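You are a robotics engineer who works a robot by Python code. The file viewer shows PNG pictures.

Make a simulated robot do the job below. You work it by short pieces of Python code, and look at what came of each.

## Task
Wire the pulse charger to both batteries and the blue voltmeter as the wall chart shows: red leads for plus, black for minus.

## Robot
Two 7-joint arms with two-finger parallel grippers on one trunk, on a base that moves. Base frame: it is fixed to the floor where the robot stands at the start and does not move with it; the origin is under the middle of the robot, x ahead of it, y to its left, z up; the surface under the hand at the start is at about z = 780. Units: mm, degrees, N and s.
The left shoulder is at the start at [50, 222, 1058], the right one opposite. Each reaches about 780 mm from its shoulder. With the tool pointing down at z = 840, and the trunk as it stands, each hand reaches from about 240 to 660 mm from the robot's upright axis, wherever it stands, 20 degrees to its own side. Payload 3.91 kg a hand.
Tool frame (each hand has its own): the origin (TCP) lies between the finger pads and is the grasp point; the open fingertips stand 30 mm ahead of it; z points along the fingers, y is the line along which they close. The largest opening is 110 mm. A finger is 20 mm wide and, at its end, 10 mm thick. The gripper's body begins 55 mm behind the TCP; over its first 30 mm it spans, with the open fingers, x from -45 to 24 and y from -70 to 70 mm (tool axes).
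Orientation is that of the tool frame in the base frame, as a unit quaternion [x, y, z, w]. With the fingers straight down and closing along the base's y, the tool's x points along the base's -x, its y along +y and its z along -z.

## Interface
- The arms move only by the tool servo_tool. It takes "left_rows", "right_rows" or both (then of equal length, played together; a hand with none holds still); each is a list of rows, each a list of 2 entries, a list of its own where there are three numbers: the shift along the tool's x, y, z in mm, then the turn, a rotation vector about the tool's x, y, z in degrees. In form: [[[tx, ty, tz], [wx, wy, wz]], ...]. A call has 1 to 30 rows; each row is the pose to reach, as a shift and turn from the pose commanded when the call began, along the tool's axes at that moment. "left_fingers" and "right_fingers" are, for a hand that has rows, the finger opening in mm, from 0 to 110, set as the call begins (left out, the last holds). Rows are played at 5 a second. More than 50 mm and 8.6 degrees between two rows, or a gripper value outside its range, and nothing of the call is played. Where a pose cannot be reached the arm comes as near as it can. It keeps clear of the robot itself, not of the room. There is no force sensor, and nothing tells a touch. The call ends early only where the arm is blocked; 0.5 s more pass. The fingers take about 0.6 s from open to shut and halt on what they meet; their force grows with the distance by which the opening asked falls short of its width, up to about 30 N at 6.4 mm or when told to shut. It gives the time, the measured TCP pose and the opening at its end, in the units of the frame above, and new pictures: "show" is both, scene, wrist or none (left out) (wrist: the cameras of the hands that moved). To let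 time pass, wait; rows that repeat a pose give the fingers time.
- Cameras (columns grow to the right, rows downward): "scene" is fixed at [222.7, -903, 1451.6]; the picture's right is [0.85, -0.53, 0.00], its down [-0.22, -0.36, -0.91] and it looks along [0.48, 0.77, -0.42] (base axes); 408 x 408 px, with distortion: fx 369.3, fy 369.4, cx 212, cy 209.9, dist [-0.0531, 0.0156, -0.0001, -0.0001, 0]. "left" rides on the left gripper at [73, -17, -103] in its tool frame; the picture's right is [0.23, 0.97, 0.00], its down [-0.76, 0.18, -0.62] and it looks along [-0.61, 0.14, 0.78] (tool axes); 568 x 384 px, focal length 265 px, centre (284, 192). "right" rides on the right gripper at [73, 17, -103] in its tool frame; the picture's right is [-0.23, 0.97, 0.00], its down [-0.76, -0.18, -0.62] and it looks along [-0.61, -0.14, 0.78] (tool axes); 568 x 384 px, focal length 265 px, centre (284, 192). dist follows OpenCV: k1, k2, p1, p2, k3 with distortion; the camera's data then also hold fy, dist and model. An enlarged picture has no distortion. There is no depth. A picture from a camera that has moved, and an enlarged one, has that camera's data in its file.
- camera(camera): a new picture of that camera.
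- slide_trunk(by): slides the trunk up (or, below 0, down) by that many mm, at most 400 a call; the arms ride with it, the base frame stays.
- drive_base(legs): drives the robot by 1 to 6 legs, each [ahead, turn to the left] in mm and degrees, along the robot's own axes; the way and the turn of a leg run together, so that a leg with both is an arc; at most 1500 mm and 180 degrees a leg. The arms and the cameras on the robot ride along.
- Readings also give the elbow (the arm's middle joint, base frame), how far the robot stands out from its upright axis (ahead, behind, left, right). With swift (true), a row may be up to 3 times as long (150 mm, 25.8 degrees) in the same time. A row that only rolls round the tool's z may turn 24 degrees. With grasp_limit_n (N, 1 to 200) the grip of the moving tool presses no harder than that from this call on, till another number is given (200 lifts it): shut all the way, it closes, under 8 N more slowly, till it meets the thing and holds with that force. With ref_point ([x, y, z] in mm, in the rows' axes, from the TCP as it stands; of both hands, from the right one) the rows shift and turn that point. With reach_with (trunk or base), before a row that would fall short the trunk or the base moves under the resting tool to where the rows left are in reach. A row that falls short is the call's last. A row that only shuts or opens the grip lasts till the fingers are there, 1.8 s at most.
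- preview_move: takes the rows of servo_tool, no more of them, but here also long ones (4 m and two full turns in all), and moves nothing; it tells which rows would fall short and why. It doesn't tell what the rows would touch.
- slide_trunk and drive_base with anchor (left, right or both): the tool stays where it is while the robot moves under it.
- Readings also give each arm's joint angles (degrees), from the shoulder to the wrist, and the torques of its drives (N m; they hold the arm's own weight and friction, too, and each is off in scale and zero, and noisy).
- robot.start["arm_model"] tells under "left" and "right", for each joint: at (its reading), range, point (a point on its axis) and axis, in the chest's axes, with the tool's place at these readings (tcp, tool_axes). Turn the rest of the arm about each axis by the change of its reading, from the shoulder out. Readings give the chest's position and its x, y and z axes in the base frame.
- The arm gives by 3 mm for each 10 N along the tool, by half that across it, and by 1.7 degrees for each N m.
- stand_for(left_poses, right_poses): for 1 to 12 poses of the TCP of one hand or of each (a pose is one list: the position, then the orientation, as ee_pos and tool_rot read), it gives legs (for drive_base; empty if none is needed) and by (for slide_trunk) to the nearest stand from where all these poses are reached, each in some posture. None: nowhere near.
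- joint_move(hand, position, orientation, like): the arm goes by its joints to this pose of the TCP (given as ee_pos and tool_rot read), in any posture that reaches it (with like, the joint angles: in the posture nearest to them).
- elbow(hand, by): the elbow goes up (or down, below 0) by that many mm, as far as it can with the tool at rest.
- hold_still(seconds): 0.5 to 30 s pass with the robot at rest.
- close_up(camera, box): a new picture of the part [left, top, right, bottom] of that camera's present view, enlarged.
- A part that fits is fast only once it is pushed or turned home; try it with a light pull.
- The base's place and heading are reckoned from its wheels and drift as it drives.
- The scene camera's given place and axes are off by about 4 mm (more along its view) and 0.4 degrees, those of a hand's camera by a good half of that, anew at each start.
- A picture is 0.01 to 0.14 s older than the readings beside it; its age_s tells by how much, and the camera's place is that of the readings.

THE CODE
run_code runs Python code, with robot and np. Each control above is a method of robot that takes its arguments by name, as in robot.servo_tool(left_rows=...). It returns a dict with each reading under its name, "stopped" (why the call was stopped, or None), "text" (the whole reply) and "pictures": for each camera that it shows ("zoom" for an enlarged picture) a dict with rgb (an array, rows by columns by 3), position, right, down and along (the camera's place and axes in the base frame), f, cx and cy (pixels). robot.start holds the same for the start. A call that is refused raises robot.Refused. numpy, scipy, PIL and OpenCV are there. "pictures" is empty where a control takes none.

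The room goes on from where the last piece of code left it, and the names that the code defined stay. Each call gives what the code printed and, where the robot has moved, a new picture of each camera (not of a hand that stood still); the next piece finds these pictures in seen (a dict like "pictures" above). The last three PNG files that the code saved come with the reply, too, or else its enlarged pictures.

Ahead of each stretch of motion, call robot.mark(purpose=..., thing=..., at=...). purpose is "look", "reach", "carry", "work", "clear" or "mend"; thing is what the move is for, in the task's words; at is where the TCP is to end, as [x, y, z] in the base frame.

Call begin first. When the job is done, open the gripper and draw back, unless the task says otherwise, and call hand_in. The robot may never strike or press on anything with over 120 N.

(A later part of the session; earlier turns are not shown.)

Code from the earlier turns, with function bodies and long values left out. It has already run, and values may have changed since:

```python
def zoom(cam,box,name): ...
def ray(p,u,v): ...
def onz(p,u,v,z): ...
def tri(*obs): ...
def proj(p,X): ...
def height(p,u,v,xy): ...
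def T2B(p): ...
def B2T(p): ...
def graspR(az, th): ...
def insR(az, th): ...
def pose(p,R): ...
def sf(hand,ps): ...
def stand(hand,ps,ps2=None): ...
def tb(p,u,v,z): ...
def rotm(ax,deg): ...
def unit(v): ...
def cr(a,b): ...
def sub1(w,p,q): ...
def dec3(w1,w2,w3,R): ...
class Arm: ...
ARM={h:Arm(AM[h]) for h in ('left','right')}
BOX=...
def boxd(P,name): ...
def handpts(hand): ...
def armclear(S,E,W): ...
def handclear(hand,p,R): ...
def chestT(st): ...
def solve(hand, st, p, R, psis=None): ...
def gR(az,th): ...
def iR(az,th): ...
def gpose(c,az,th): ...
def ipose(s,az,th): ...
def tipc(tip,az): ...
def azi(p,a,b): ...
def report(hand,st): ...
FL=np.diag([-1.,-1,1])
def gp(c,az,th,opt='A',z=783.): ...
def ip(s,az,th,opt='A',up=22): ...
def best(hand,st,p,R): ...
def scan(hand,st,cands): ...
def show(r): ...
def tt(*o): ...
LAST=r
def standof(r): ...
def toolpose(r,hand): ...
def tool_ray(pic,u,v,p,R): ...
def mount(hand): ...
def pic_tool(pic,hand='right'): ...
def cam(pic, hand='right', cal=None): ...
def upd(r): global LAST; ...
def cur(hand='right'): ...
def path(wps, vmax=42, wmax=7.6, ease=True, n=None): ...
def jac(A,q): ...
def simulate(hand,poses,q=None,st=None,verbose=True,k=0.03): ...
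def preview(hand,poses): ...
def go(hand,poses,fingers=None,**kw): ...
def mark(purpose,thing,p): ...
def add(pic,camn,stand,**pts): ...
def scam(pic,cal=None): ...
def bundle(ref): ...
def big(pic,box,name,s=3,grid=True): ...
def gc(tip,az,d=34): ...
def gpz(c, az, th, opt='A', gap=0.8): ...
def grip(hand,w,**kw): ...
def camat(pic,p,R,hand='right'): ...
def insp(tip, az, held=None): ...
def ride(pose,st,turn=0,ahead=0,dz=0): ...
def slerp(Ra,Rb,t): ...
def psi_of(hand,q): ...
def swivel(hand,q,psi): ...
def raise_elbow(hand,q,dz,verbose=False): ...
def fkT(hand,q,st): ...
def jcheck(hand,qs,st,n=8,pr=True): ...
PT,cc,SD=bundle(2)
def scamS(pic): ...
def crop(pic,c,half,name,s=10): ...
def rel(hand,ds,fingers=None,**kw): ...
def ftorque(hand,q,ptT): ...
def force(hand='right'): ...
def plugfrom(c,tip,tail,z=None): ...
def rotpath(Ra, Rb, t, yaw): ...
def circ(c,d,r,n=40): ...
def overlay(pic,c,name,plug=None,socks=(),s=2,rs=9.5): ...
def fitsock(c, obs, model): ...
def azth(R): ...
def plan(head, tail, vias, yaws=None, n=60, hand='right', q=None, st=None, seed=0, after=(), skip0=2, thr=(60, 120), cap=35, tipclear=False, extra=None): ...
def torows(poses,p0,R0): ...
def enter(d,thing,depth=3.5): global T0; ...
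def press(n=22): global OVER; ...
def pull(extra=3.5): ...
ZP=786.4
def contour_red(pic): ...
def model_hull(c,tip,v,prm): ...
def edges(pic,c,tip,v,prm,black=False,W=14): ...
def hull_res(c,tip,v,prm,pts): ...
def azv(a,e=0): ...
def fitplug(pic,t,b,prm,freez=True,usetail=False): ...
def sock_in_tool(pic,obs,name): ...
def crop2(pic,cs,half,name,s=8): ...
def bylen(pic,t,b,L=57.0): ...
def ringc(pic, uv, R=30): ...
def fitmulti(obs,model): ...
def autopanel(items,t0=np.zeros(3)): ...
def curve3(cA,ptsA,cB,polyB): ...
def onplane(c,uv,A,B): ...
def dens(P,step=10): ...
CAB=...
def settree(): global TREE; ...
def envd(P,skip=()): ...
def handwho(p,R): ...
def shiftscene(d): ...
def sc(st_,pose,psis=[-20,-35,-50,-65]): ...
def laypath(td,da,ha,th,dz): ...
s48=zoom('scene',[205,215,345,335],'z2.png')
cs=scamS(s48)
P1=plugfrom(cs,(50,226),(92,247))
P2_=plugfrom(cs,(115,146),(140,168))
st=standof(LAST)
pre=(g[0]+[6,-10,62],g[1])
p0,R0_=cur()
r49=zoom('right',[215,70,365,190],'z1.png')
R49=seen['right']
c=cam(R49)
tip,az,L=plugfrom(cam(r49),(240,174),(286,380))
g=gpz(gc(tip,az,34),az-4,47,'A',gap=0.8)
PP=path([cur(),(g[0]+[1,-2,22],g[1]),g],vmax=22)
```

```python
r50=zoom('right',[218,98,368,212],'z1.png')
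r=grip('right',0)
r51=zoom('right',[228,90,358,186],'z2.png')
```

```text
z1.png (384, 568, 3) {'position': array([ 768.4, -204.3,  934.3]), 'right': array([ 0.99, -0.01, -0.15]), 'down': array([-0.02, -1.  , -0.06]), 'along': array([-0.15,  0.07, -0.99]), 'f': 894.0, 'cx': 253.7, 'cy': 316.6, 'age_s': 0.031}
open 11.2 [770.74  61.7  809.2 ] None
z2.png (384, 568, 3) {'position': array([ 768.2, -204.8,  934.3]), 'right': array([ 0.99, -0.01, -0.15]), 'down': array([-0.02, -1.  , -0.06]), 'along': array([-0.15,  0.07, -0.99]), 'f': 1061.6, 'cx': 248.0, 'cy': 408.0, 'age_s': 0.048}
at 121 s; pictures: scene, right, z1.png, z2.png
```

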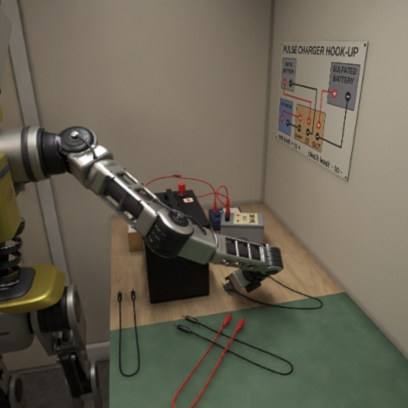

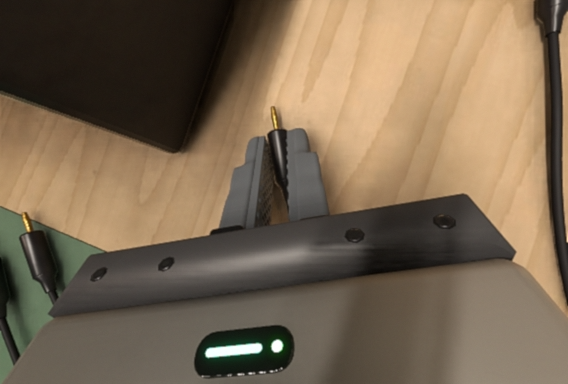

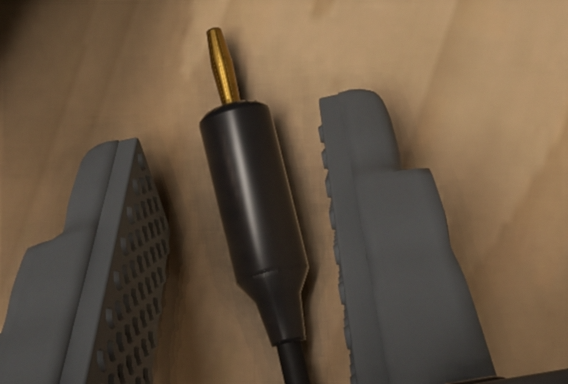

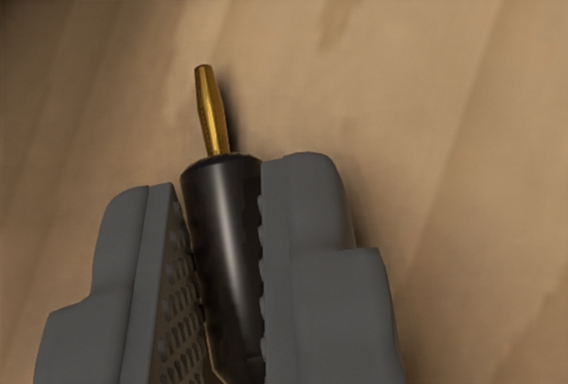

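```python
bl=bylen(r50,(213.5,30),(289,342));print(bl)
p,R=pic_tool(r51);A=onz(cam(r51),204,67,ZP);print(R.T@(A-p),p)
hx=R[:,2].copy();hx[2]=0;dd=R.T@unit(hx);dd[1]=0
HELD=dict(tip=R.T@(A-p),dir=unit(dd))
VMm=PT['VMm']+[-5,-1,0]
p0,R0_=cur()
for azI in(-3,):
    fin=insp(VMm+[0,0,-16],azI);pre2=insp(VMm+[0,0,9],azI);hi=insp(VMm+[8,0,95],azI)
    PP=plan([(p0,R0_),(p0+[4,-4,50],R0_)],[hi],[([820,60,900],[900,200,1000]),([860,300,1020],[920,430,1080])],yaws=[azI+180-118],n=60,tipclear=True,thr=(60,130),cap=25)
    o=simulate('right',PP,verbose=2);print(preview('right',PP))
    o2=simulate('right',path([hi,pre2,fin]),q=o[-1][0],verbose=1)
    q1,dz,ps=raise_elbow('right',o[-1][0],60);print(dz,ps);o2=simulate('right',path([hi,pre2,fin]),q=q1,verbose=2)
```

```text
(array([747.63, 105.85, 784.8 ]), array([777.73,  57.44, 784.8 ]), np.float64(24.326844073339316), array([17.42, -0.97, 49.46]), array([-24.21,   2.75,  10.7 ]))
[17.99 -0.2  47.78] [770.3   64.71 809.13]
51 {'N': 17, 'yaw': 59, 'arm': 62, 'hand': 46, 'tip': 49, 'lim': 0, 'err': np.float64(0.0), 'psi': -78, 'q': [77.0, 72.0, -95.0, 76.0, -137.0, 83.0, -72.0]}
51 {'N': 17, 'yaw': 59, 'arm': 68, 'hand': 44, 'tip': 45, 'lim': 0, 'err': np.float64(0.0), 'psi': -75, 'q': [84.0, 71.0, -105.0, 76.0, -134.0, 81.0, -71.0]}
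49 {'N': 18, 'yaw': 59, 'arm': 55, 'hand': 58, 'tip': 44, 'lim': 0, 'err': np.float64(0.0), 'psi': -82, 'q': [71.0, 72.0, -87.0, 76.0, -139.0, 84.0, -74.0]}
[([771.0, 62.0, 809.0], [118.0, 47.0]), ([775.0, 58.0, 859.0], [118.0, 47.0]), ([871.0, 155.0, 956.0], [134.0, 77.0]), ([896.0, 344.0, 1038.0], [160.0, 109.0]), ([814.0, 477.0, 979.0], [177.0, 137.0])]
0 [772.  58. 835.] [ 120.  147. -122.   61.  -64.   81. -116.] err 0 0 arm 89 hand 54 lim 0 [ 575. -102. 1096.]
2 [796.  70. 894.] [ 108.  142. -116.   71.  -65.   79. -109.] err 0 0 arm 98 hand 53 lim 5 [ 593. -109. 1145.]
4 [849. 119. 934.] [ 101.  128. -112.   68.  -70.   79. -104.] err 0 0 arm 115 hand 88 lim 19 [ 643.  -63. 1183.]
6 [876. 175. 969.] [  94.  117. -104.   69.  -78.   79.  -98.] err 0 0 arm 121 hand 114 lim 30 [ 670.  -18. 1211.]
8 [ 888.  243. 1008.] [ 88. 108. -94.  70. -89.  82. -94.] err 0 0 arm 119 hand 114 lim 33 [ 687.   29. 1225.]
10 [ 895.  316. 1035.] [  85.   96.  -87.   67. -103.   87.  -94.] err 0 0 arm 114 hand 87 lim 28 [ 695.   90. 1225.]
12 [ 889.  379. 1034.] [  84.   87.  -87.   68. -115.   85.  -91.] err 0 0 arm 111 hand 63 lim 30 [ 694.  136. 1221.]
14 [ 852.  437. 1010.] [  81.   80.  -91.   74. -127.   83.  -81.] err 0 0 arm 85 hand 46 lim 32 [ 687.  172. 1211.]
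16 [814. 477. 979.] [  77.   72.  -95.   76. -137.   83.  -72.] err 0 0 arm 62 hand 25 lim 27 [ 674.  209. 1197.]
every row is in reach
0 [811. 477. 957.] [  75.   70.  -97.   74. -137.   81.  -70.] err 0 0 arm 51 hand 5 lim 27 [ 671.  215. 1191.]
1 [807. 477. 921.] [  71.   67.  -98.   71. -137.   77.  -66.] err 0 0 arm 33 hand 1 lim 27 [ 665.  225. 1178.]
2 [806. 477. 884.] [  67.   64. -100.   66. -137.   73.  -63.] err 0 0 arm 16 hand 11 lim 27 [ 656.  237. 1163.]
3 [806. 477. 868.] [  66.   62. -100.   63. -137.   70.  -62.] err 0 0 arm 10 hand 1 lim 27 [ 651.  243. 1155.]
58.022601519384594 -55.49836708435907
0 [811. 477. 957.] [ 103.   64. -140.   74. -122.   71.  -61.] err 0 0 arm 82 hand 5 lim 7 [ 660.  241. 1242.]
2 [806. 477. 884.] [  87.   59. -133.   66. -123.   64.  -56.] err 0 0 arm 23 hand 11 lim 14 [ 646.  265. 1201.]
3 [806. 477. 868.] [  83.   58. -131.   63. -124.   63.  -55.] err 0 0 arm 13 hand 1 lim 16 [ 641.  269. 1188.]
at 121 s; pictures: scene
```

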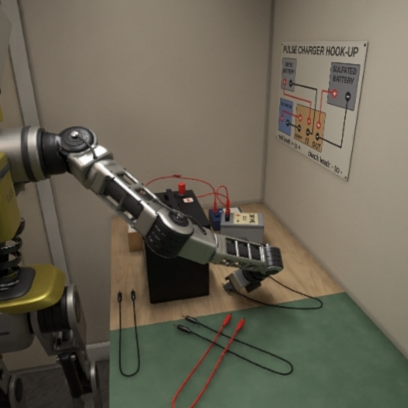

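```python
mark('carry','black lead',fin[0])
r=go('right',PP)
r52=zoom('right',[228,90,358,186],'z1.png');s52=zoom('scene',[170,140,290,270],'z2.png')
```

```text
t 124.9 stop None at [815.9 477.  977.7] err [ 1.9  0.5 -1.2] 0.7 open 11.2 q [77.1, 71.4, -95.5, 74.7, -136.3, 82.1, -72.2] elb [ 675.  209. 1199.] chest z 1224.5
z1.png (384, 568, 3) {'position': array([819.4, 247.8, 996.6]), 'right': array([0.52, 0.84, 0.17]), 'down': array([-0.01, -0.19,  0.98]), 'along': array([ 0.86, -0.51, -0.09]), 'f': 1061.6, 'cx': 248.0, 'cy': 408.0, 'age_s': 0.032}
z2.png (408, 408, 3) {'position': array([ 222.7, -903. , 1451.6]), 'right': array([ 0.85, -0.53,  0.  ]), 'down': array([-0.22, -0.36, -0.91]), 'along': array([ 0.48,  0.77, -0.42]), 'f': 1154.8, 'cx': 147.3, 'cy': 219.3, 'age_s': 0.041}
at 125 s; pictures: scene, right, z1.png, z2.png
```

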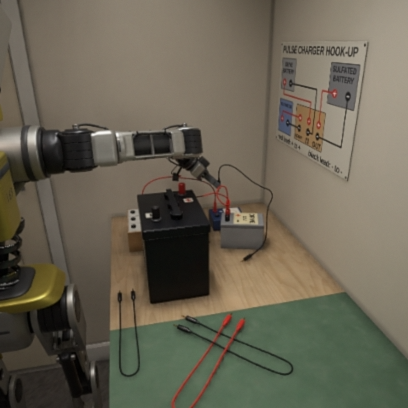

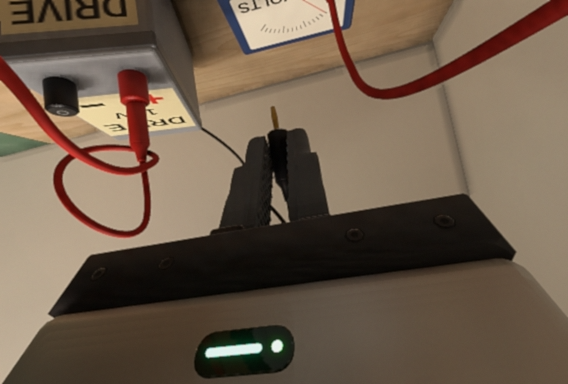

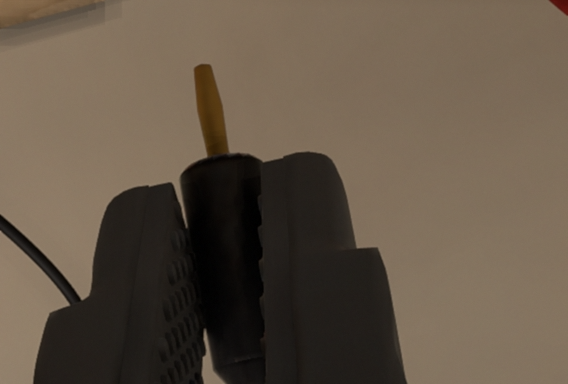

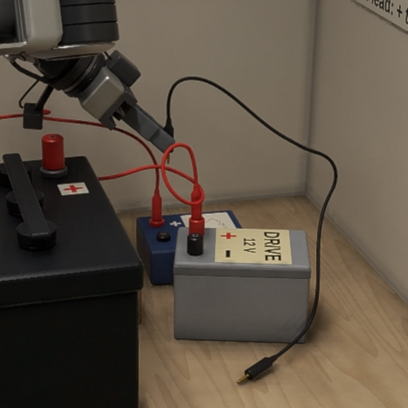

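```python
R52=seen['right'];c=cam(R52);cs=scamS(s52)
k1=curve3(c,[(338,40),(352,78),(385,94),(440,76),(500,42),(560,8)],cs,[(157,188),(157,170),(151,152),(135,137),(110,127),(80,121),(45,117),(0,117)])
k2=curve3(c,[(2,70),(40,118),(72,149),(110,168),(145,166)],cs,[(70,183),(100,178),(130,171),(160,167),(185,177),(197,188)])
print('DRV-',tri((c,62,110),(cs,195,238)),PT['DRVm'],onz(c,62,110,903))
def bodyhit(p,R,pts):
    Q=(pts-p)@R;lo=np.array([-45,-70,-112]);hi_=np.array([24,70,-55]);D=np.maximum(lo-Q,Q-hi_);return (np.linalg.norm(np.maximum(D,0),axis=1)+np.minimum(D.max(1),0)).min()-2
for azI in(-10,-3,5,12,20):
    print(azI,[[round(bodyhit(*insp(VMm+[0,0,h],azI),dens(k,4))) for h in(80,60,40,20,0,-16)] for k in(k1,k2)])
```

```text
[698. 505. 994.] 0.0; [704. 506. 993.] 0.0; [720. 511. 988.] 0.0; [741. 525. 979.] 0.1; [743. 537. 975.] 0.1; [745. 548. 971.] 0.1; 
[744. 421. 946.] 0.5; [759. 412. 952.] 0.4; [777. 404. 957.] 0.3; [799. 399. 961.] 0.2; [836. 389. 951.] 0.9; 
DRV- (array([832.52, 332.1 , 900.19]), array([1.02, 1.02])) [831.11 330.84 903.17] [830.18 335.92 903.  ]
-10 [[12, -2, -17, -15, -2, 9], [36, 17, 0, -4, -4, -4]]
-3 [[9, -6, -20, -16, -6, 3], [33, 14, -3, -13, -13, -13]]
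5 [[4, -11, -20, -15, -8, 1], [30, 11, -6, -18, -23, -17]]
12 [[1, -10, -15, -11, -6, 0], [28, 9, -7, -21, -25, -18]]
20 [[1, -1, -1, -1, 1, 5], [25, 6, -10, -23, -26, -16]]
at 125 s; pictures: none, as the robot has not moved
```

```python
azI=-9;VMm=PT['VMm']+[-3,0,0]
fin=insp(VMm+[0,0,-16],azI);pre2=insp(VMm+[0,0,10],azI)
mark('carry','black lead',fin[0])
r=upd(robot.elbow(hand='right',by=45));print(r['right_joint angles'],B2T(r['right_elbow']),r['stopped'])
PP=path([cur(),insp(VMm+[2,0,55],azI),pre2],vmax=18)
o=simulate('right',PP+[fin],verbose=0)
c_,C_=chestT(standof(LAST));P=ARM['right'].fk(o[-1][0])[2]@C_.T+c_;tt_=np.linspace(0,1,30)[:,None];F=P[3]+(P[5]-P[3])*tt_
print('forearm to battery',(boxd(F,'big')-48).min(),(boxd(F,'pp')-48).min())
r=go('right',PP)
r53=zoom('right',[228,66,324,130],'z1.png');s53=zoom('scene',[180,175,248,243],'z2.png')
```

```text
[99.0, 68.0, -127.8, 74.2, -126.3, 75.2, -66.2] [ 669.61  225.1  1236.4 ] None
forearm to battery 50.40100580318445 34.93694660888495
t 128.4 stop None at [808.3 480.8 892.8] err [-0.   0.9 -1.1] 0.4 open 11.2 q [83.8, 57.9, -126.4, 61.1, -121.3, 69.2, -57.4] elb [ 642.  268. 1192.] chest z 1223.4
z1.png (384, 568, 3) {'position': array([819.2, 262.3, 911.9]), 'right': array([0.59, 0.79, 0.17]), 'down': array([-0.03, -0.19,  0.98]), 'along': array([ 0.81, -0.58, -0.09]), 'f': 1570.2, 'cx': 331.3, 'cy': 748.2, 'age_s': 0.034}
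z2.png (408, 408, 3) {'position': array([ 222.7, -903. , 1451.6]), 'right': array([ 0.85, -0.53,  0.  ]), 'down': array([-0.22, -0.36, -0.91]), 'along': array([ 0.48,  0.77, -0.42]), 'f': 2215.0, 'cx': 191.9, 'cy': 209.3, 'age_s': 0.036}
at 129 s; pictures: scene, right, z1.png, z2.png
```

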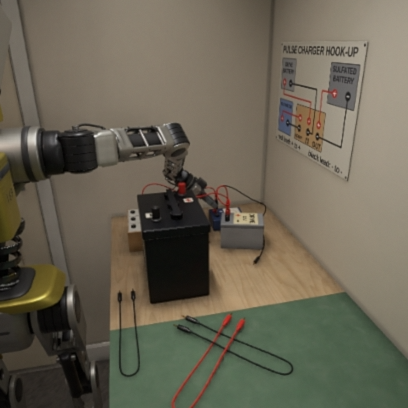

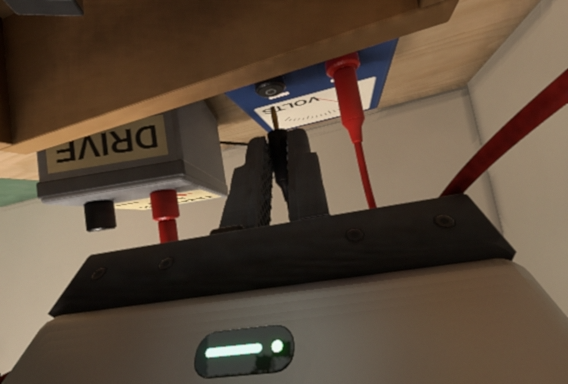

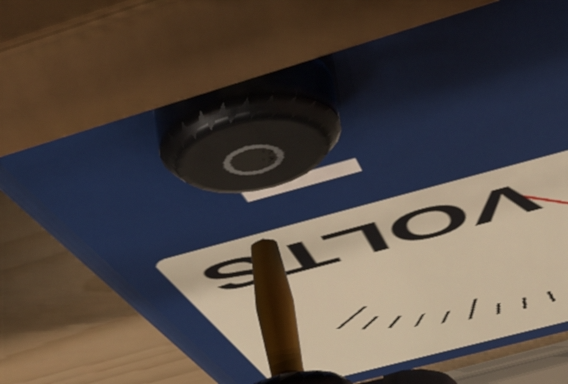

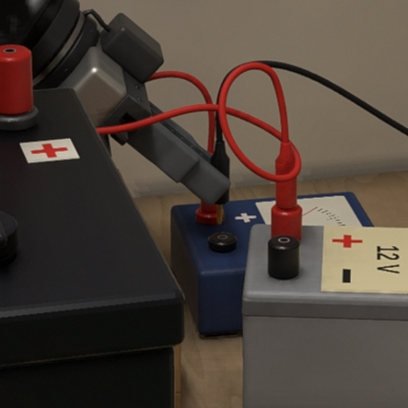

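```python
im=dict(s53);im['rgb']=np.clip(s53['rgb'].astype(float)*2,0,255).astype(np.uint8);crop(im,(221,226),24,'z1.png',12)
```

```text
at 129 s; pictures: z1.png
```

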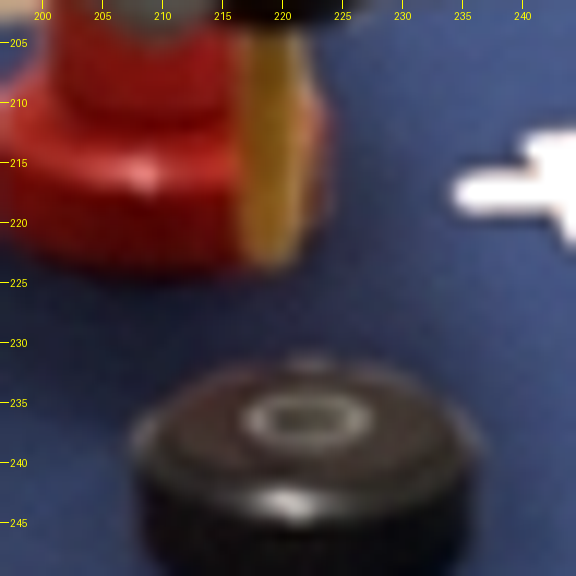

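```python
c=cam(r53);p,R=pic_tool(r53)
a,e1=tri((c,263.5,243),(scamS(s53),218.7,222.8));b,e2=tri((c,254,160),(scamS(s53),222.0,236.3))
d=b-a;print(a,e1,b,e2,d,R.T@(a-p))
if e1[0]<3 and abs(e1[0]-e2[0])<0.5 and np.abs(d[:2]).max()<5:
    r=enter(d,'black lead')
r54=zoom('right',[228,70,324,134],'z1.png');s54=zoom('scene',[180,175,248,243],'z2.png')
```

```text
[831.32 476.6  849.31] [0.36 0.36] [833.6  476.44 839.52] [0.45 0.45] [ 2.27 -0.16 -9.79] [18.59 -0.52 47.53]
t 130.1 stop None moved [  2.7  -1.7 -11.6] at [811.  479.1 881.2] open 11.2 tq [7.75, 2.4, 3.74, -1.92, -0.23, 0.42, -0.04]
F 1.2
z1.png (384, 568, 3) {'position': array([820.7, 262.3, 898.3]), 'right': array([0.59, 0.79, 0.17]), 'down': array([-0.03, -0.19,  0.98]), 'along': array([ 0.81, -0.58, -0.09]), 'f': 1570.2, 'cx': 331.3, 'cy': 724.5, 'age_s': 0.047}
z2.png (408, 408, 3) {'position': array([ 222.7, -903. , 1451.6]), 'right': array([ 0.85, -0.53,  0.  ]), 'down': array([-0.22, -0.36, -0.91]), 'along': array([ 0.48,  0.77, -0.42]), 'f': 2215.0, 'cx': 191.9, 'cy': 209.3, 'age_s': 0.032}
at 130 s; pictures: scene, right, z1.png, z2.png
```

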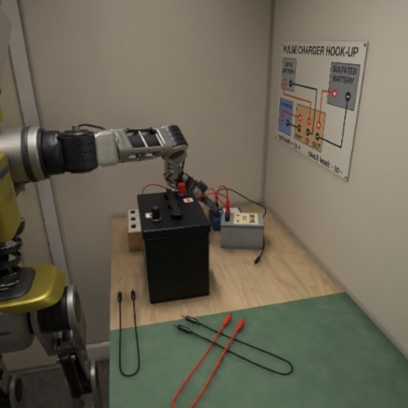

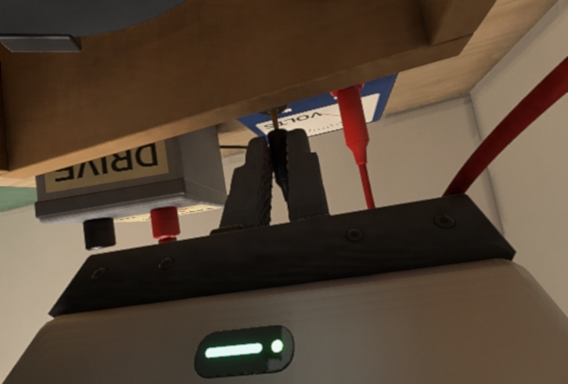

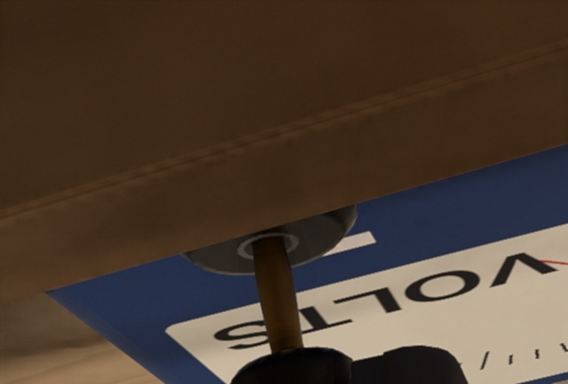

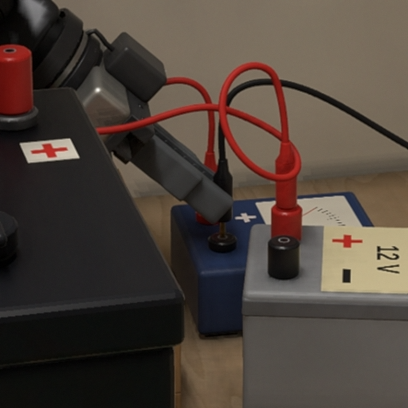

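```python
r=press(23.5)
s54=zoom('scene',[180,175,248,243],'z2.png');im=dict(s54);im['rgb']=np.clip(s54['rgb'].astype(float)*2.5,0,255).astype(np.uint8);crop(im,(221,226),24,'z1.png',12)
```

```text
t 131.0 stop None moved [  0.5   0.9 -13.8] at [811.5 480.1 867.4] open 11.2 tq [2.11, 0.51, 2.14, 0.21, 1.05, -1.57, 0.11]
F 15.7 over 9.699999999999932
z2.png (408, 408, 3) {'position': array([ 222.7, -903. , 1451.6]), 'right': array([ 0.85, -0.53,  0.  ]), 'down': array([-0.22, -0.36, -0.91]), 'along': array([ 0.48,  0.77, -0.42]), 'f': 2215.0, 'cx': 191.9, 'cy': 209.3, 'age_s': 0.054}
at 131 s; pictures: scene, right, left, z2.png, z1.png
```

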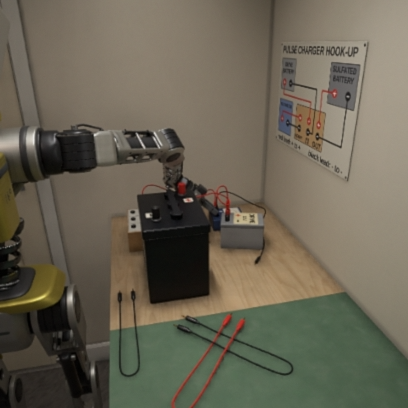

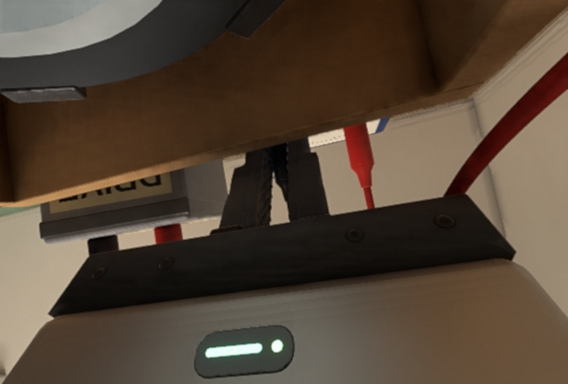

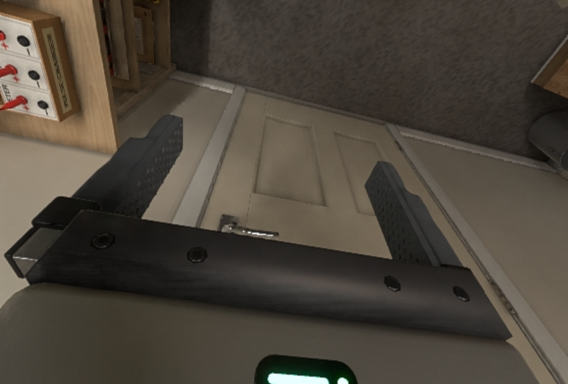

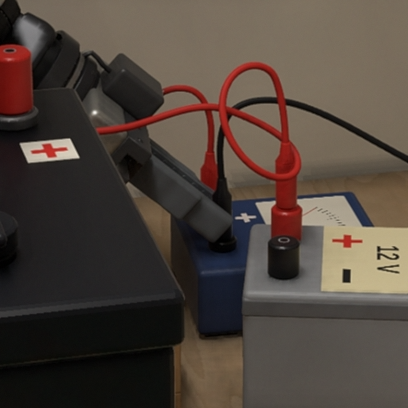

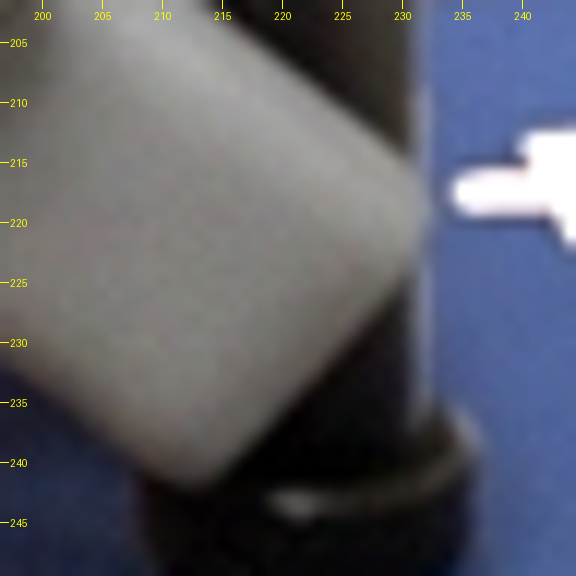

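```python
r=pull(2.3)
s54=zoom('scene',[180,175,248,243],'z2.png');s55=zoom('scene',[222,205,290,273],'z1.png');s55b=zoom('scene',[190,160,310,280],'z3.png')
```

```text
t 131.7 stop None moved [0.5 0.3 0.8] at [812.  480.4 868.2] open 11.2 tq [9.23, 4.61, 4.0, -2.4, -0.64, 0.31, -0.03]
F -3.0
z2.png (408, 408, 3) {'position': array([ 222.7, -903. , 1451.6]), 'right': array([ 0.85, -0.53,  0.  ]), 'down': array([-0.22, -0.36, -0.91]), 'along': array([ 0.48,  0.77, -0.42]), 'f': 2215.0, 'cx': 191.9, 'cy': 209.3, 'age_s': 0.051}
z1.png (408, 408, 3) {'position': array([ 222.7, -903. , 1451.6]), 'right': array([ 0.85, -0.53,  0.  ]), 'down': array([-0.22, -0.36, -0.91]), 'along': array([ 0.48,  0.77, -0.42]), 'f': 2206.7, 'cx': -59.9, 'cy': 29.3, 'age_s': 0.051}
z3.png (408, 408, 3) {'position': array([ 222.7, -903. , 1451.6]), 'right': array([ 0.85, -0.53,  0.  ]), 'down': array([-0.22, -0.36, -0.91]), 'along': array([ 0.48,  0.77, -0.42]), 'f': 1248.9, 'cx': 74.6, 'cy': 169.5, 'age_s': 0.051}
at 132 s; pictures: scene, left, z2.png, z1.png, z3.png
```

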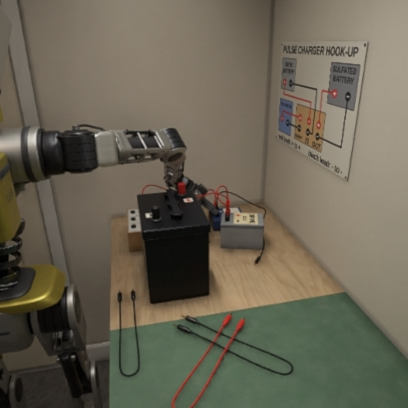

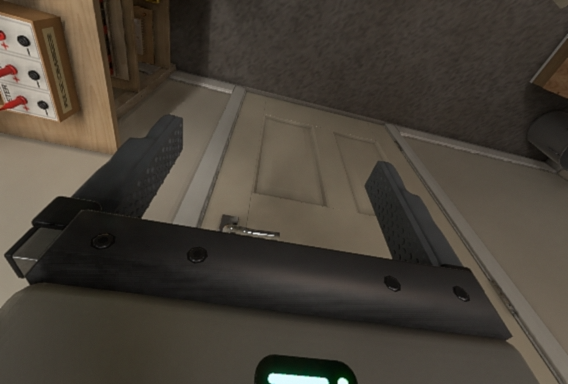

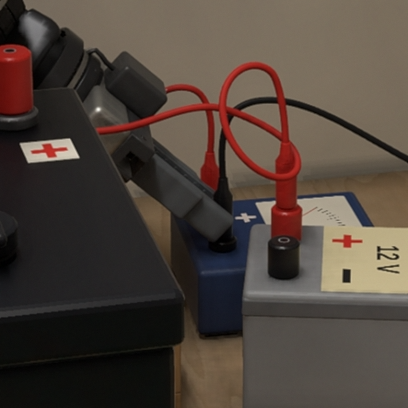

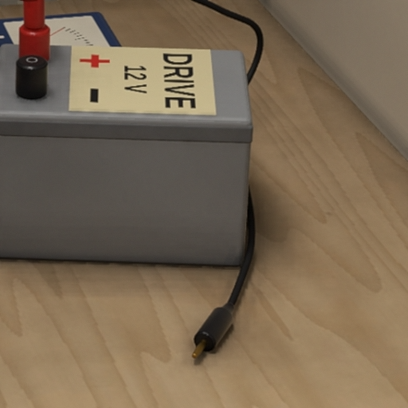

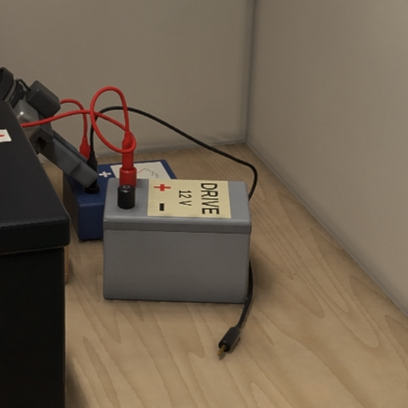

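```python
tip,az,L=plugfrom(scamS(s55),(194.5,355.5),(230,305));az%=360;tip=tip+[-4,0];print(tip,az,L)
st=standof(LAST)
CAB['3']=dens([[833,476,840],[833,476,915],[850,476,945],[900,470,930],[970,460,860],[1010,440,830],[1000,380,790],[965,290,783],[920,235,783]]);settree()
for z in(1223,1180):
  for th in(72,80,88):
    print(z,th,[(d,sc((*st[:3],z),gpz(gc(tip,az),az+d,th,'B'),[-35,-50,-65]),handwho(*gpz(gc(tip,az),az+d,th,'B'))[0]) for d in(-15,0,20)])
```

```text
[878.97 180.36] 229.7156939653214 58.53739247787199
1223 72 [(-15, None, (5, 'drv', 16)), (0, None, (8, 'drv', 16)), (20, None, (-15, 'drv', 33))]
1223 80 [(-15, None, (11, 'drv', 15)), (0, (36, -35, 14), (13, 'drv', 33)), (20, (57, -35, 27), (-2, 'drv', 33))]
1223 88 [(-15, (71, -35, 39), (18, 'drv', 15)), (0, (72, -35, 39), (19, 'drv', 33)), (20, (73, -35, 40), (10, 'drv', 33))]
1180 72 [(-15, None, (5, 'drv', 16)), (0, None, (8, 'drv', 16)), (20, (29, -35, 25), (-15, 'drv', 33))]
1180 80 [(-15, (39, -35, 31), (11, 'drv', 15)), (0, (44, -35, 35), (13, 'drv', 33)), (20, (51, -35, 41), (-2, 'drv', 33))]
1180 88 [(-15, (62, -35, 48), (18, 'drv', 15)), (0, (63, -35, 49), (19, 'drv', 33)), (20, (64, -35, 50), (10, 'drv', 33))]
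at 132 s; pictures: none, as the robot has not moved
```

```python
def gpz(c,az,th,opt='A',gap=0.8):
    R=gR(az,th);t=np.radians(th);w=min(1,max(0,(90-th)/22))
    # grasp centre: over the low corner when leaning, over the middle of the tip when upright
    p=np.array([c[0],c[1],0.])-R[:,2]*(30-6*(1-w))+R[:,0]*10*w;p[2]=779.8+gap+30*np.sin(t)+10*abs(np.cos(t))
    return p,(R if opt=='A' else R@FL)
g=gpz(gc(tip,az,31),az-10,85,'B',gap=1.0);pre=(g[0]+[-8,-8,65],g[1]);print(g[0],handwho(*g),handwho(*pre))
p0,R0_=cur();back=p0-R0_[:,2]*26
PP=plan([(p0,R0_),(back,R0_),(back+[-4,0,120],R0_)],[pre],[([790,400,1040],[850,470,1080]),([860,200,990],[910,300,1060])],yaws=[az-10-180-171],after=[g],n=50,thr=(75,110),skip0=5)
o=simulate('right',PP+[g],verbose=2);print(preview('right',PP+[g]))
```

```text
[898.98 203.98 811.56] [(22, 'drv', 15), (47, 'dposts', 16)] [(58, 'drv', 15), (59, 'dposts', 15)]
84 {'N': 26, 'yaw': -131, 'arm': 72, 'hand': 54, 'tip': 47, 'lim': 8, 'err': np.float64(0.0), 'psi': -9, 'q': [57.0, 78.0, -139.0, 34.0, -14.0, 55.0, -22.0]}
81 {'N': 24, 'yaw': -131, 'arm': 72, 'hand': 56, 'tip': 41, 'lim': 4, 'err': np.float64(0.0), 'psi': -7, 'q': [59.0, 78.0, -143.0, 34.0, -11.0, 55.0, -23.0]}
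81 {'N': 25, 'yaw': -131, 'arm': 72, 'hand': 63, 'tip': 44, 'lim': 4, 'err': np.float64(0.0), 'psi': -7, 'q': [59.0, 78.0, -143.0, 34.0, -11.0, 55.0, -23.0]}
[([812.0, 480.0, 868.0], [171.0, 137.0]), ([793.0, 483.0, 886.0], [171.0, 137.0]), ([789.0, 483.0, 1006.0], [171.0, 137.0]), ([839.0, 444.0, 1078.0], [110.0, 113.0]), ([890.0, 285.0, 1000.0], [80.0, 105.0]), ([891.0, 196.0, 877.0], [40.0, 95.0])]
0 [794. 483. 883.] [  82.   57. -124.   62. -122.   70.  -55.] err 0 0 arm 12 hand 9 lim 23 [ 637.  274. 1186.]
2 [790. 483. 964.] [  93.   64. -121.   73. -125.   82.  -61.] err 0 0 arm 74 hand 10 lim 26 [ 659.  245. 1220.]
4 [ 790.  483. 1015.] [  98.   66. -117.   74. -124.   89.  -64.] err 0 0 arm 104 hand 38 lim 26 [ 664.  236. 1234.]
6 [ 794.  480. 1038.] [  99.   64. -113.   66. -118.   95.  -62.] err 0 0 arm 100 hand 70 lim 20 [ 658.  245. 1239.]
8 [ 804.  474. 1057.] [ 100.   62. -110.   56. -112.   99.  -59.] err 0 0 arm 92 hand 82 lim 16 [ 653.  254. 1243.]
10 [ 816.  465. 1070.] [ 100.   60. -108.   44. -107.  101.  -58.] err 0 0 arm 93 hand 77 lim 14 [ 646.  264. 1246.]
12 [ 831.  453. 1077.] [  99.   56. -106.   29. -102.  103.  -58.] err 0 0 arm 103 hand 82 lim 12 [ 635.  280. 1245.]
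14 [ 846.  431. 1075.] [  96.   54. -104.   14.  -99.  104.  -57.] err 0 0 arm 128 hand 102 lim 11 [ 627.  291. 1240.]
16 [ 872.  360. 1044.] [  97.   74. -102.   37.  -97.  102.  -41.] err 0 0 arm 117 hand 69 lim 13 [ 678.  202. 1232.]
18 [ 889.  289. 1004.] [  93.   87. -103.   47.  -91.   96.  -32.] err 0 0 arm 111 hand 68 lim 19 [ 694.  136. 1221.]
20 [890. 250. 968.] [  88.   94. -105.   52.  -84.   87.  -21.] err 0 0 arm 110 hand 70 lim 28 [ 696.   98. 1218.]
22 [891. 219. 928.] [  84.   98. -112.   55.  -75.   76.  -12.] err 0 0 arm 112 hand 82 lim 35 [ 695.   75. 1219.]
24 [891. 198. 886.] [  80.   98. -122.   54.  -62.   64.   -5.] err 0 0 arm 111 hand 61 lim 25 [ 694.   74. 1218.]
26 [899. 204. 812.] [  57.   78. -139.   34.  -14.   55.  -22.] err 0 0 arm 72 hand 22 lim 8 [ 686.  154. 1171.]
every row is in reach
at 132 s; pictures: scene
```

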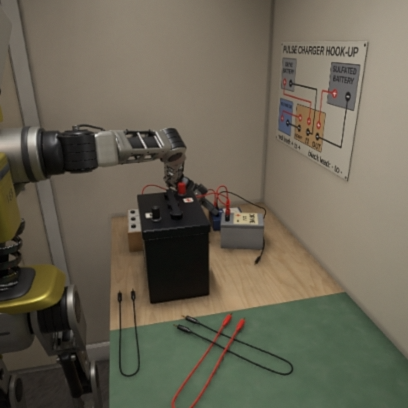

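```python
mark('clear','black lead',back+[-4,0,120])
r=grip('right',27)
PP=path([cur(),(back,R0_),(back+[-4,0,60],R0_),(back+[0,-8,135],gR(166,132))],vmax=30)
r=go('right',PP)
s56=zoom('scene',[150,140,280,260],'z1.png')
```

```text
open 27.4 [812.5  479.88 869.5 ] None
t 134.3 stop None at [ 792.5  477.1 1023. ] err [-0.7  1.9  2.1] 0.4 open 27.4 q [102.4, 67.6, -120.3, 74.4, -120.0, 89.0, -65.7] elb [ 666.  228. 1240.] chest z 1223.9
z1.png (408, 408, 3) {'position': array([ 222.7, -903. , 1451.6]), 'right': array([ 0.85, -0.53,  0.  ]), 'down': array([-0.22, -0.36, -0.91]), 'along': array([ 0.48,  0.77, -0.42]), 'f': 1154.8, 'cx': 194.4, 'cy': 235.1, 'age_s': 0.036}
at 134 s; pictures: scene, right, z1.png
```

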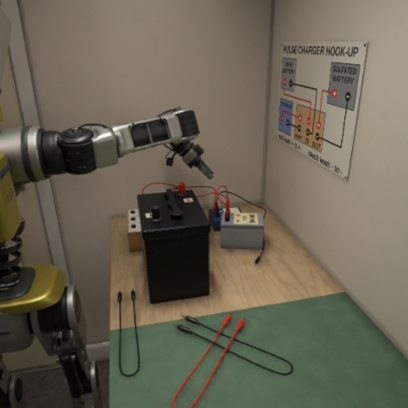

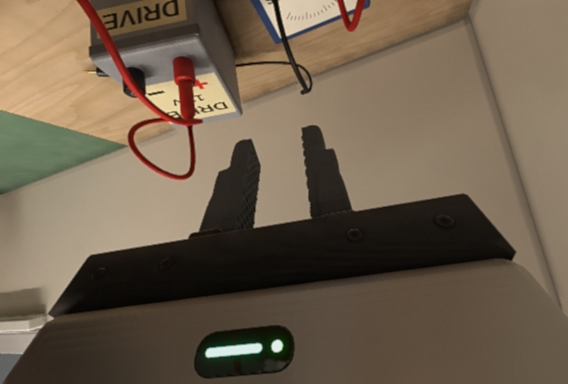

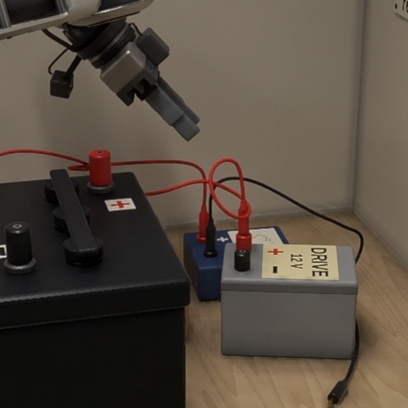

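```python
PP=path([cur(),(np.array([825,400,1062.]),gR(125,110)),(np.array([882,265,1005.]),gR(70,99)),pre])
o=simulate('right',PP+[g],verbose=3);txt=preview('right',PP+[g]);print(txt)
if 'every row' in txt:
    mark('reach','black lead',g[0])
    r=go('right',PP,fingers=30)
    r57=zoom('right',[205,25,345,135],'z1.png');s57=zoom('scene',[222,205,290,273],'z2.png')
```

```text
0 [ 795.  471. 1030.] [ 103.   68. -118.   73. -118.   91.  -65.] err 0 0 arm 117 hand 67 lim 24 [ 668.  226. 1243.]
3 [ 810.  437. 1055.] [ 105.   72. -112.   67. -109.   98.  -60.] err 0 0 arm 124 hand 101 lim 17 [ 676.  207. 1245.]
6 [ 827.  396. 1062.] [ 106.   78. -108.   61. -101.  102.  -52.] err 0 0 arm 122 hand 94 lim 13 [ 684.  181. 1241.]
9 [ 852.  345. 1050.] [ 106.   85. -106.   60.  -99.  102.  -38.] err 0 0 arm 116 hand 76 lim 13 [ 693.  143. 1230.]
12 [ 876.  288. 1021.] [ 103.   94. -105.   58.  -95.   97.  -25.] err 0 0 arm 110 hand 86 lim 18 [ 696.  102. 1219.]
15 [887. 236. 967.] [  99.  101. -111.   59.  -87.   86.  -10.] err 0 0 arm 108 hand 80 lim 29 [ 693.   63. 1211.]
18 [891. 196. 877.] [  95.   99. -134.   54.  -65.   64.   -2.] err 0 0 arm 105 hand 58 lim 13 [ 693.   68. 1207.]
19 [899. 204. 812.] [  59.   77. -144.   34.  -10.   54.  -23.] err 0 0 arm 72 hand 22 lim 3 [ 686.  158. 1171.]
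every row is in reach
t 138.6 stop None at [889.4 194.3 875. ] err [-1.6 -1.7 -1.6] 0.3 open 30.3 q [104.1, 100.1, -140.8, 53.0, -67.9, 65.0, -1.9] elb [ 692.   66. 1203.] chest z 1228.4
z1.png (384, 568, 3) {'position': array([986.8, -93.5, 970.8]), 'right': array([ 0.13, -0.99,  0.02]), 'down': array([-0.72, -0.08,  0.69]), 'along': array([-0.68, -0.1 , -0.72]), 'f': 926.5, 'cx': 315.4, 'cy': 583.0, 'age_s': 0.028}
z2.png (408, 408, 3) {'position': array([ 222.7, -903. , 1451.6]), 'right': array([ 0.85, -0.53,  0.  ]), 'down': array([-0.22, -0.36, -0.91]), 'along': array([ 0.48,  0.77, -0.42]), 'f': 2206.7, 'cx': -59.9, 'cy': 29.3, 'age_s': 0.046}
at 139 s; pictures: scene, right, z1.png, z2.png
```

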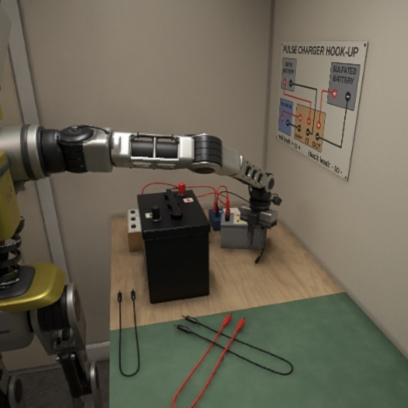

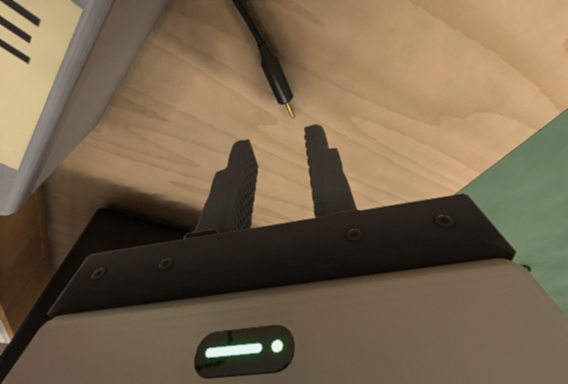

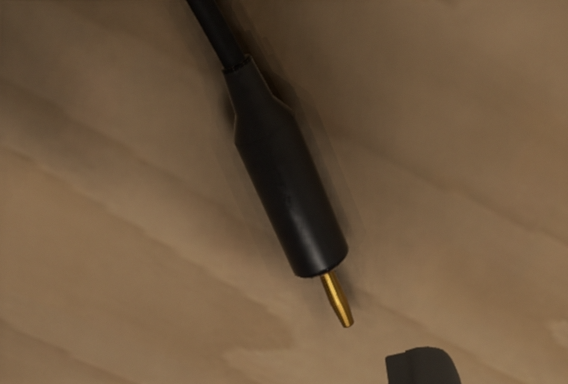

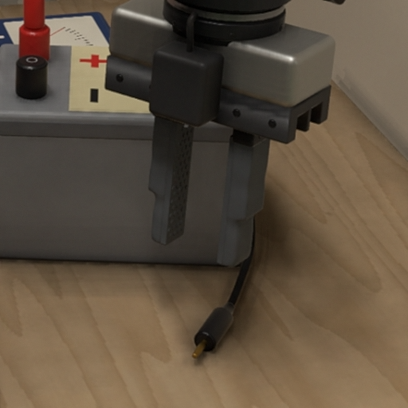

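```python
tip,az,L=plugfrom(cam(r57),(348,323),(237,64));az%=360;print(tip,az,L)
R57=seen['right'];c=cam(R57);print('drive side',onz(c,82,30,881).round(),onz(c,20,190,881).round(),onz(c,168,5,780).round(),onz(c,100,122,780).round())
g=gpz(gc(tip,az,31),az-9,84,'B',gap=1.0);print(g[0],handwho(*g))
PP=path([cur(),(g[0]+[-2,-2,24],g[1]),g],vmax=18);o=simulate('right',PP,verbose=1);txt=preview('right',PP);print(txt)
```

```text
[880.82 178.61] 229.13423175597205 55.95045563447738
drive side [921. 277. 881.] [835. 304. 881.] [910. 279. 780.] [808. 313. 780.]
[901.08 202.03 811.68] [(23, 'drv', 15), (50, 'dposts', 16)]
0 [892. 196. 866.] [ 101.   96. -147.   50.  -57.   61.   -6.] err 4 1 arm 106 hand 49 lim 0 [ 694.   86. 1209.]
1 [897. 198. 850.] [  82.   87. -147.   44.  -35.   56.  -14.] err 0 0 arm 103 hand 35 lim 0 [ 694.  123. 1208.]
2 [899. 200. 835.] [  66.   82. -142.   37.  -21.   56.  -20.] err 0 0 arm 91 hand 26 lim 5 [ 690.  144. 1192.]
3 [901. 202. 819.] [  54.   77. -137.   31.  -13.   57.  -23.] err 0 0 arm 74 hand 23 lim 10 [ 684.  155. 1170.]
4 [901. 202. 812.] [  48.   75. -132.   27.  -11.   58.  -24.] err 0 0 arm 64 hand 23 lim 15 [ 681.  157. 1158.]
every row is in reach
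at 139 s; pictures: scene
```

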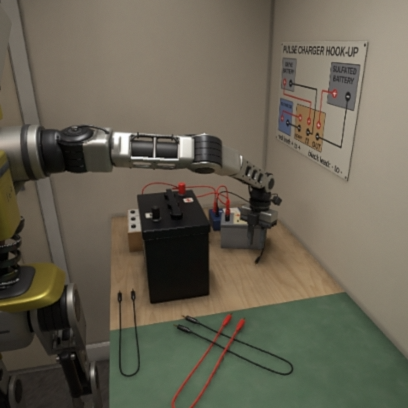

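```python
BOX['drv']=([808,291,775],[960,384,881],-17.5)
mark('reach','black lead',g[0])
r=go('right',PP)
r58=zoom('right',[218,90,358,196],'z1.png')
```

```text
t 139.9 stop None at [901.9 201.4 811.6] err [ 0.9 -0.6 -0.1] 0.2 open 30.3 q [50.2, 75.2, -137.2, 28.2, -8.1, 57.7, -24.7] elb [ 683.  160. 1160.] chest z 1228.7
z1.png (384, 568, 3) {'position': array([1001. ,  -90.2,  907.1]), 'right': array([ 0.14, -0.99,  0.02]), 'down': array([-0.71, -0.09,  0.7 ]), 'along': array([-0.69, -0.11, -0.72]), 'f': 961.4, 'cx': 269.5, 'cy': 369.5, 'age_s': 0.037}
at 140 s; pictures: scene, right, z1.png
```

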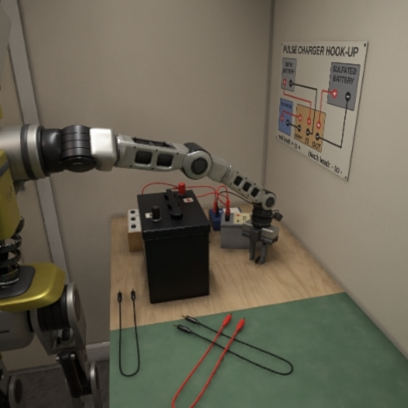

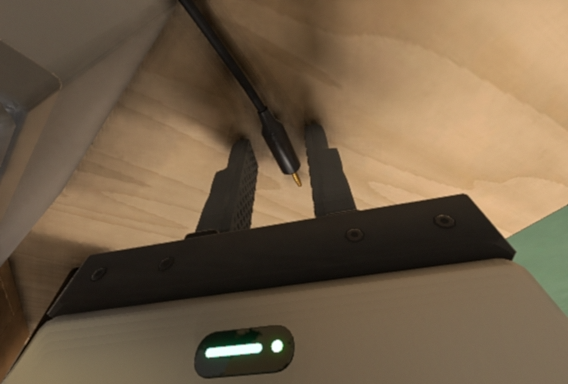

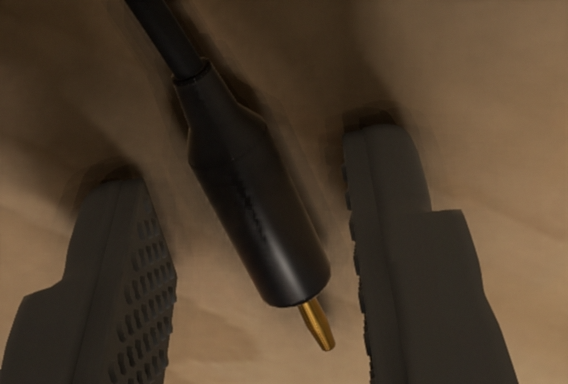

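```python
def bright(pic,k): im=dict(pic);im['rgb']=np.clip(pic['rgb'].astype(float)*k,0,255).astype(np.uint8);return im
crop2(bright(r58,2.2),[(191,72),(325,342)],30,'z1.png',9)
r=grip('right',0)
r59=zoom('right',[218,90,358,196],'z2.png')
```

```text
open 11.5 [901.78 201.58 811.5 ] None
z2.png (384, 568, 3) {'position': array([1000.9,  -90.1,  907. ]), 'right': array([ 0.14, -0.99,  0.02]), 'down': array([-0.71, -0.09,  0.7 ]), 'along': array([-0.69, -0.11, -0.72]), 'f': 961.4, 'cx': 269.5, 'cy': 369.5, 'age_s': 0.035}
at 141 s; pictures: scene, right, z1.png, z2.png
```

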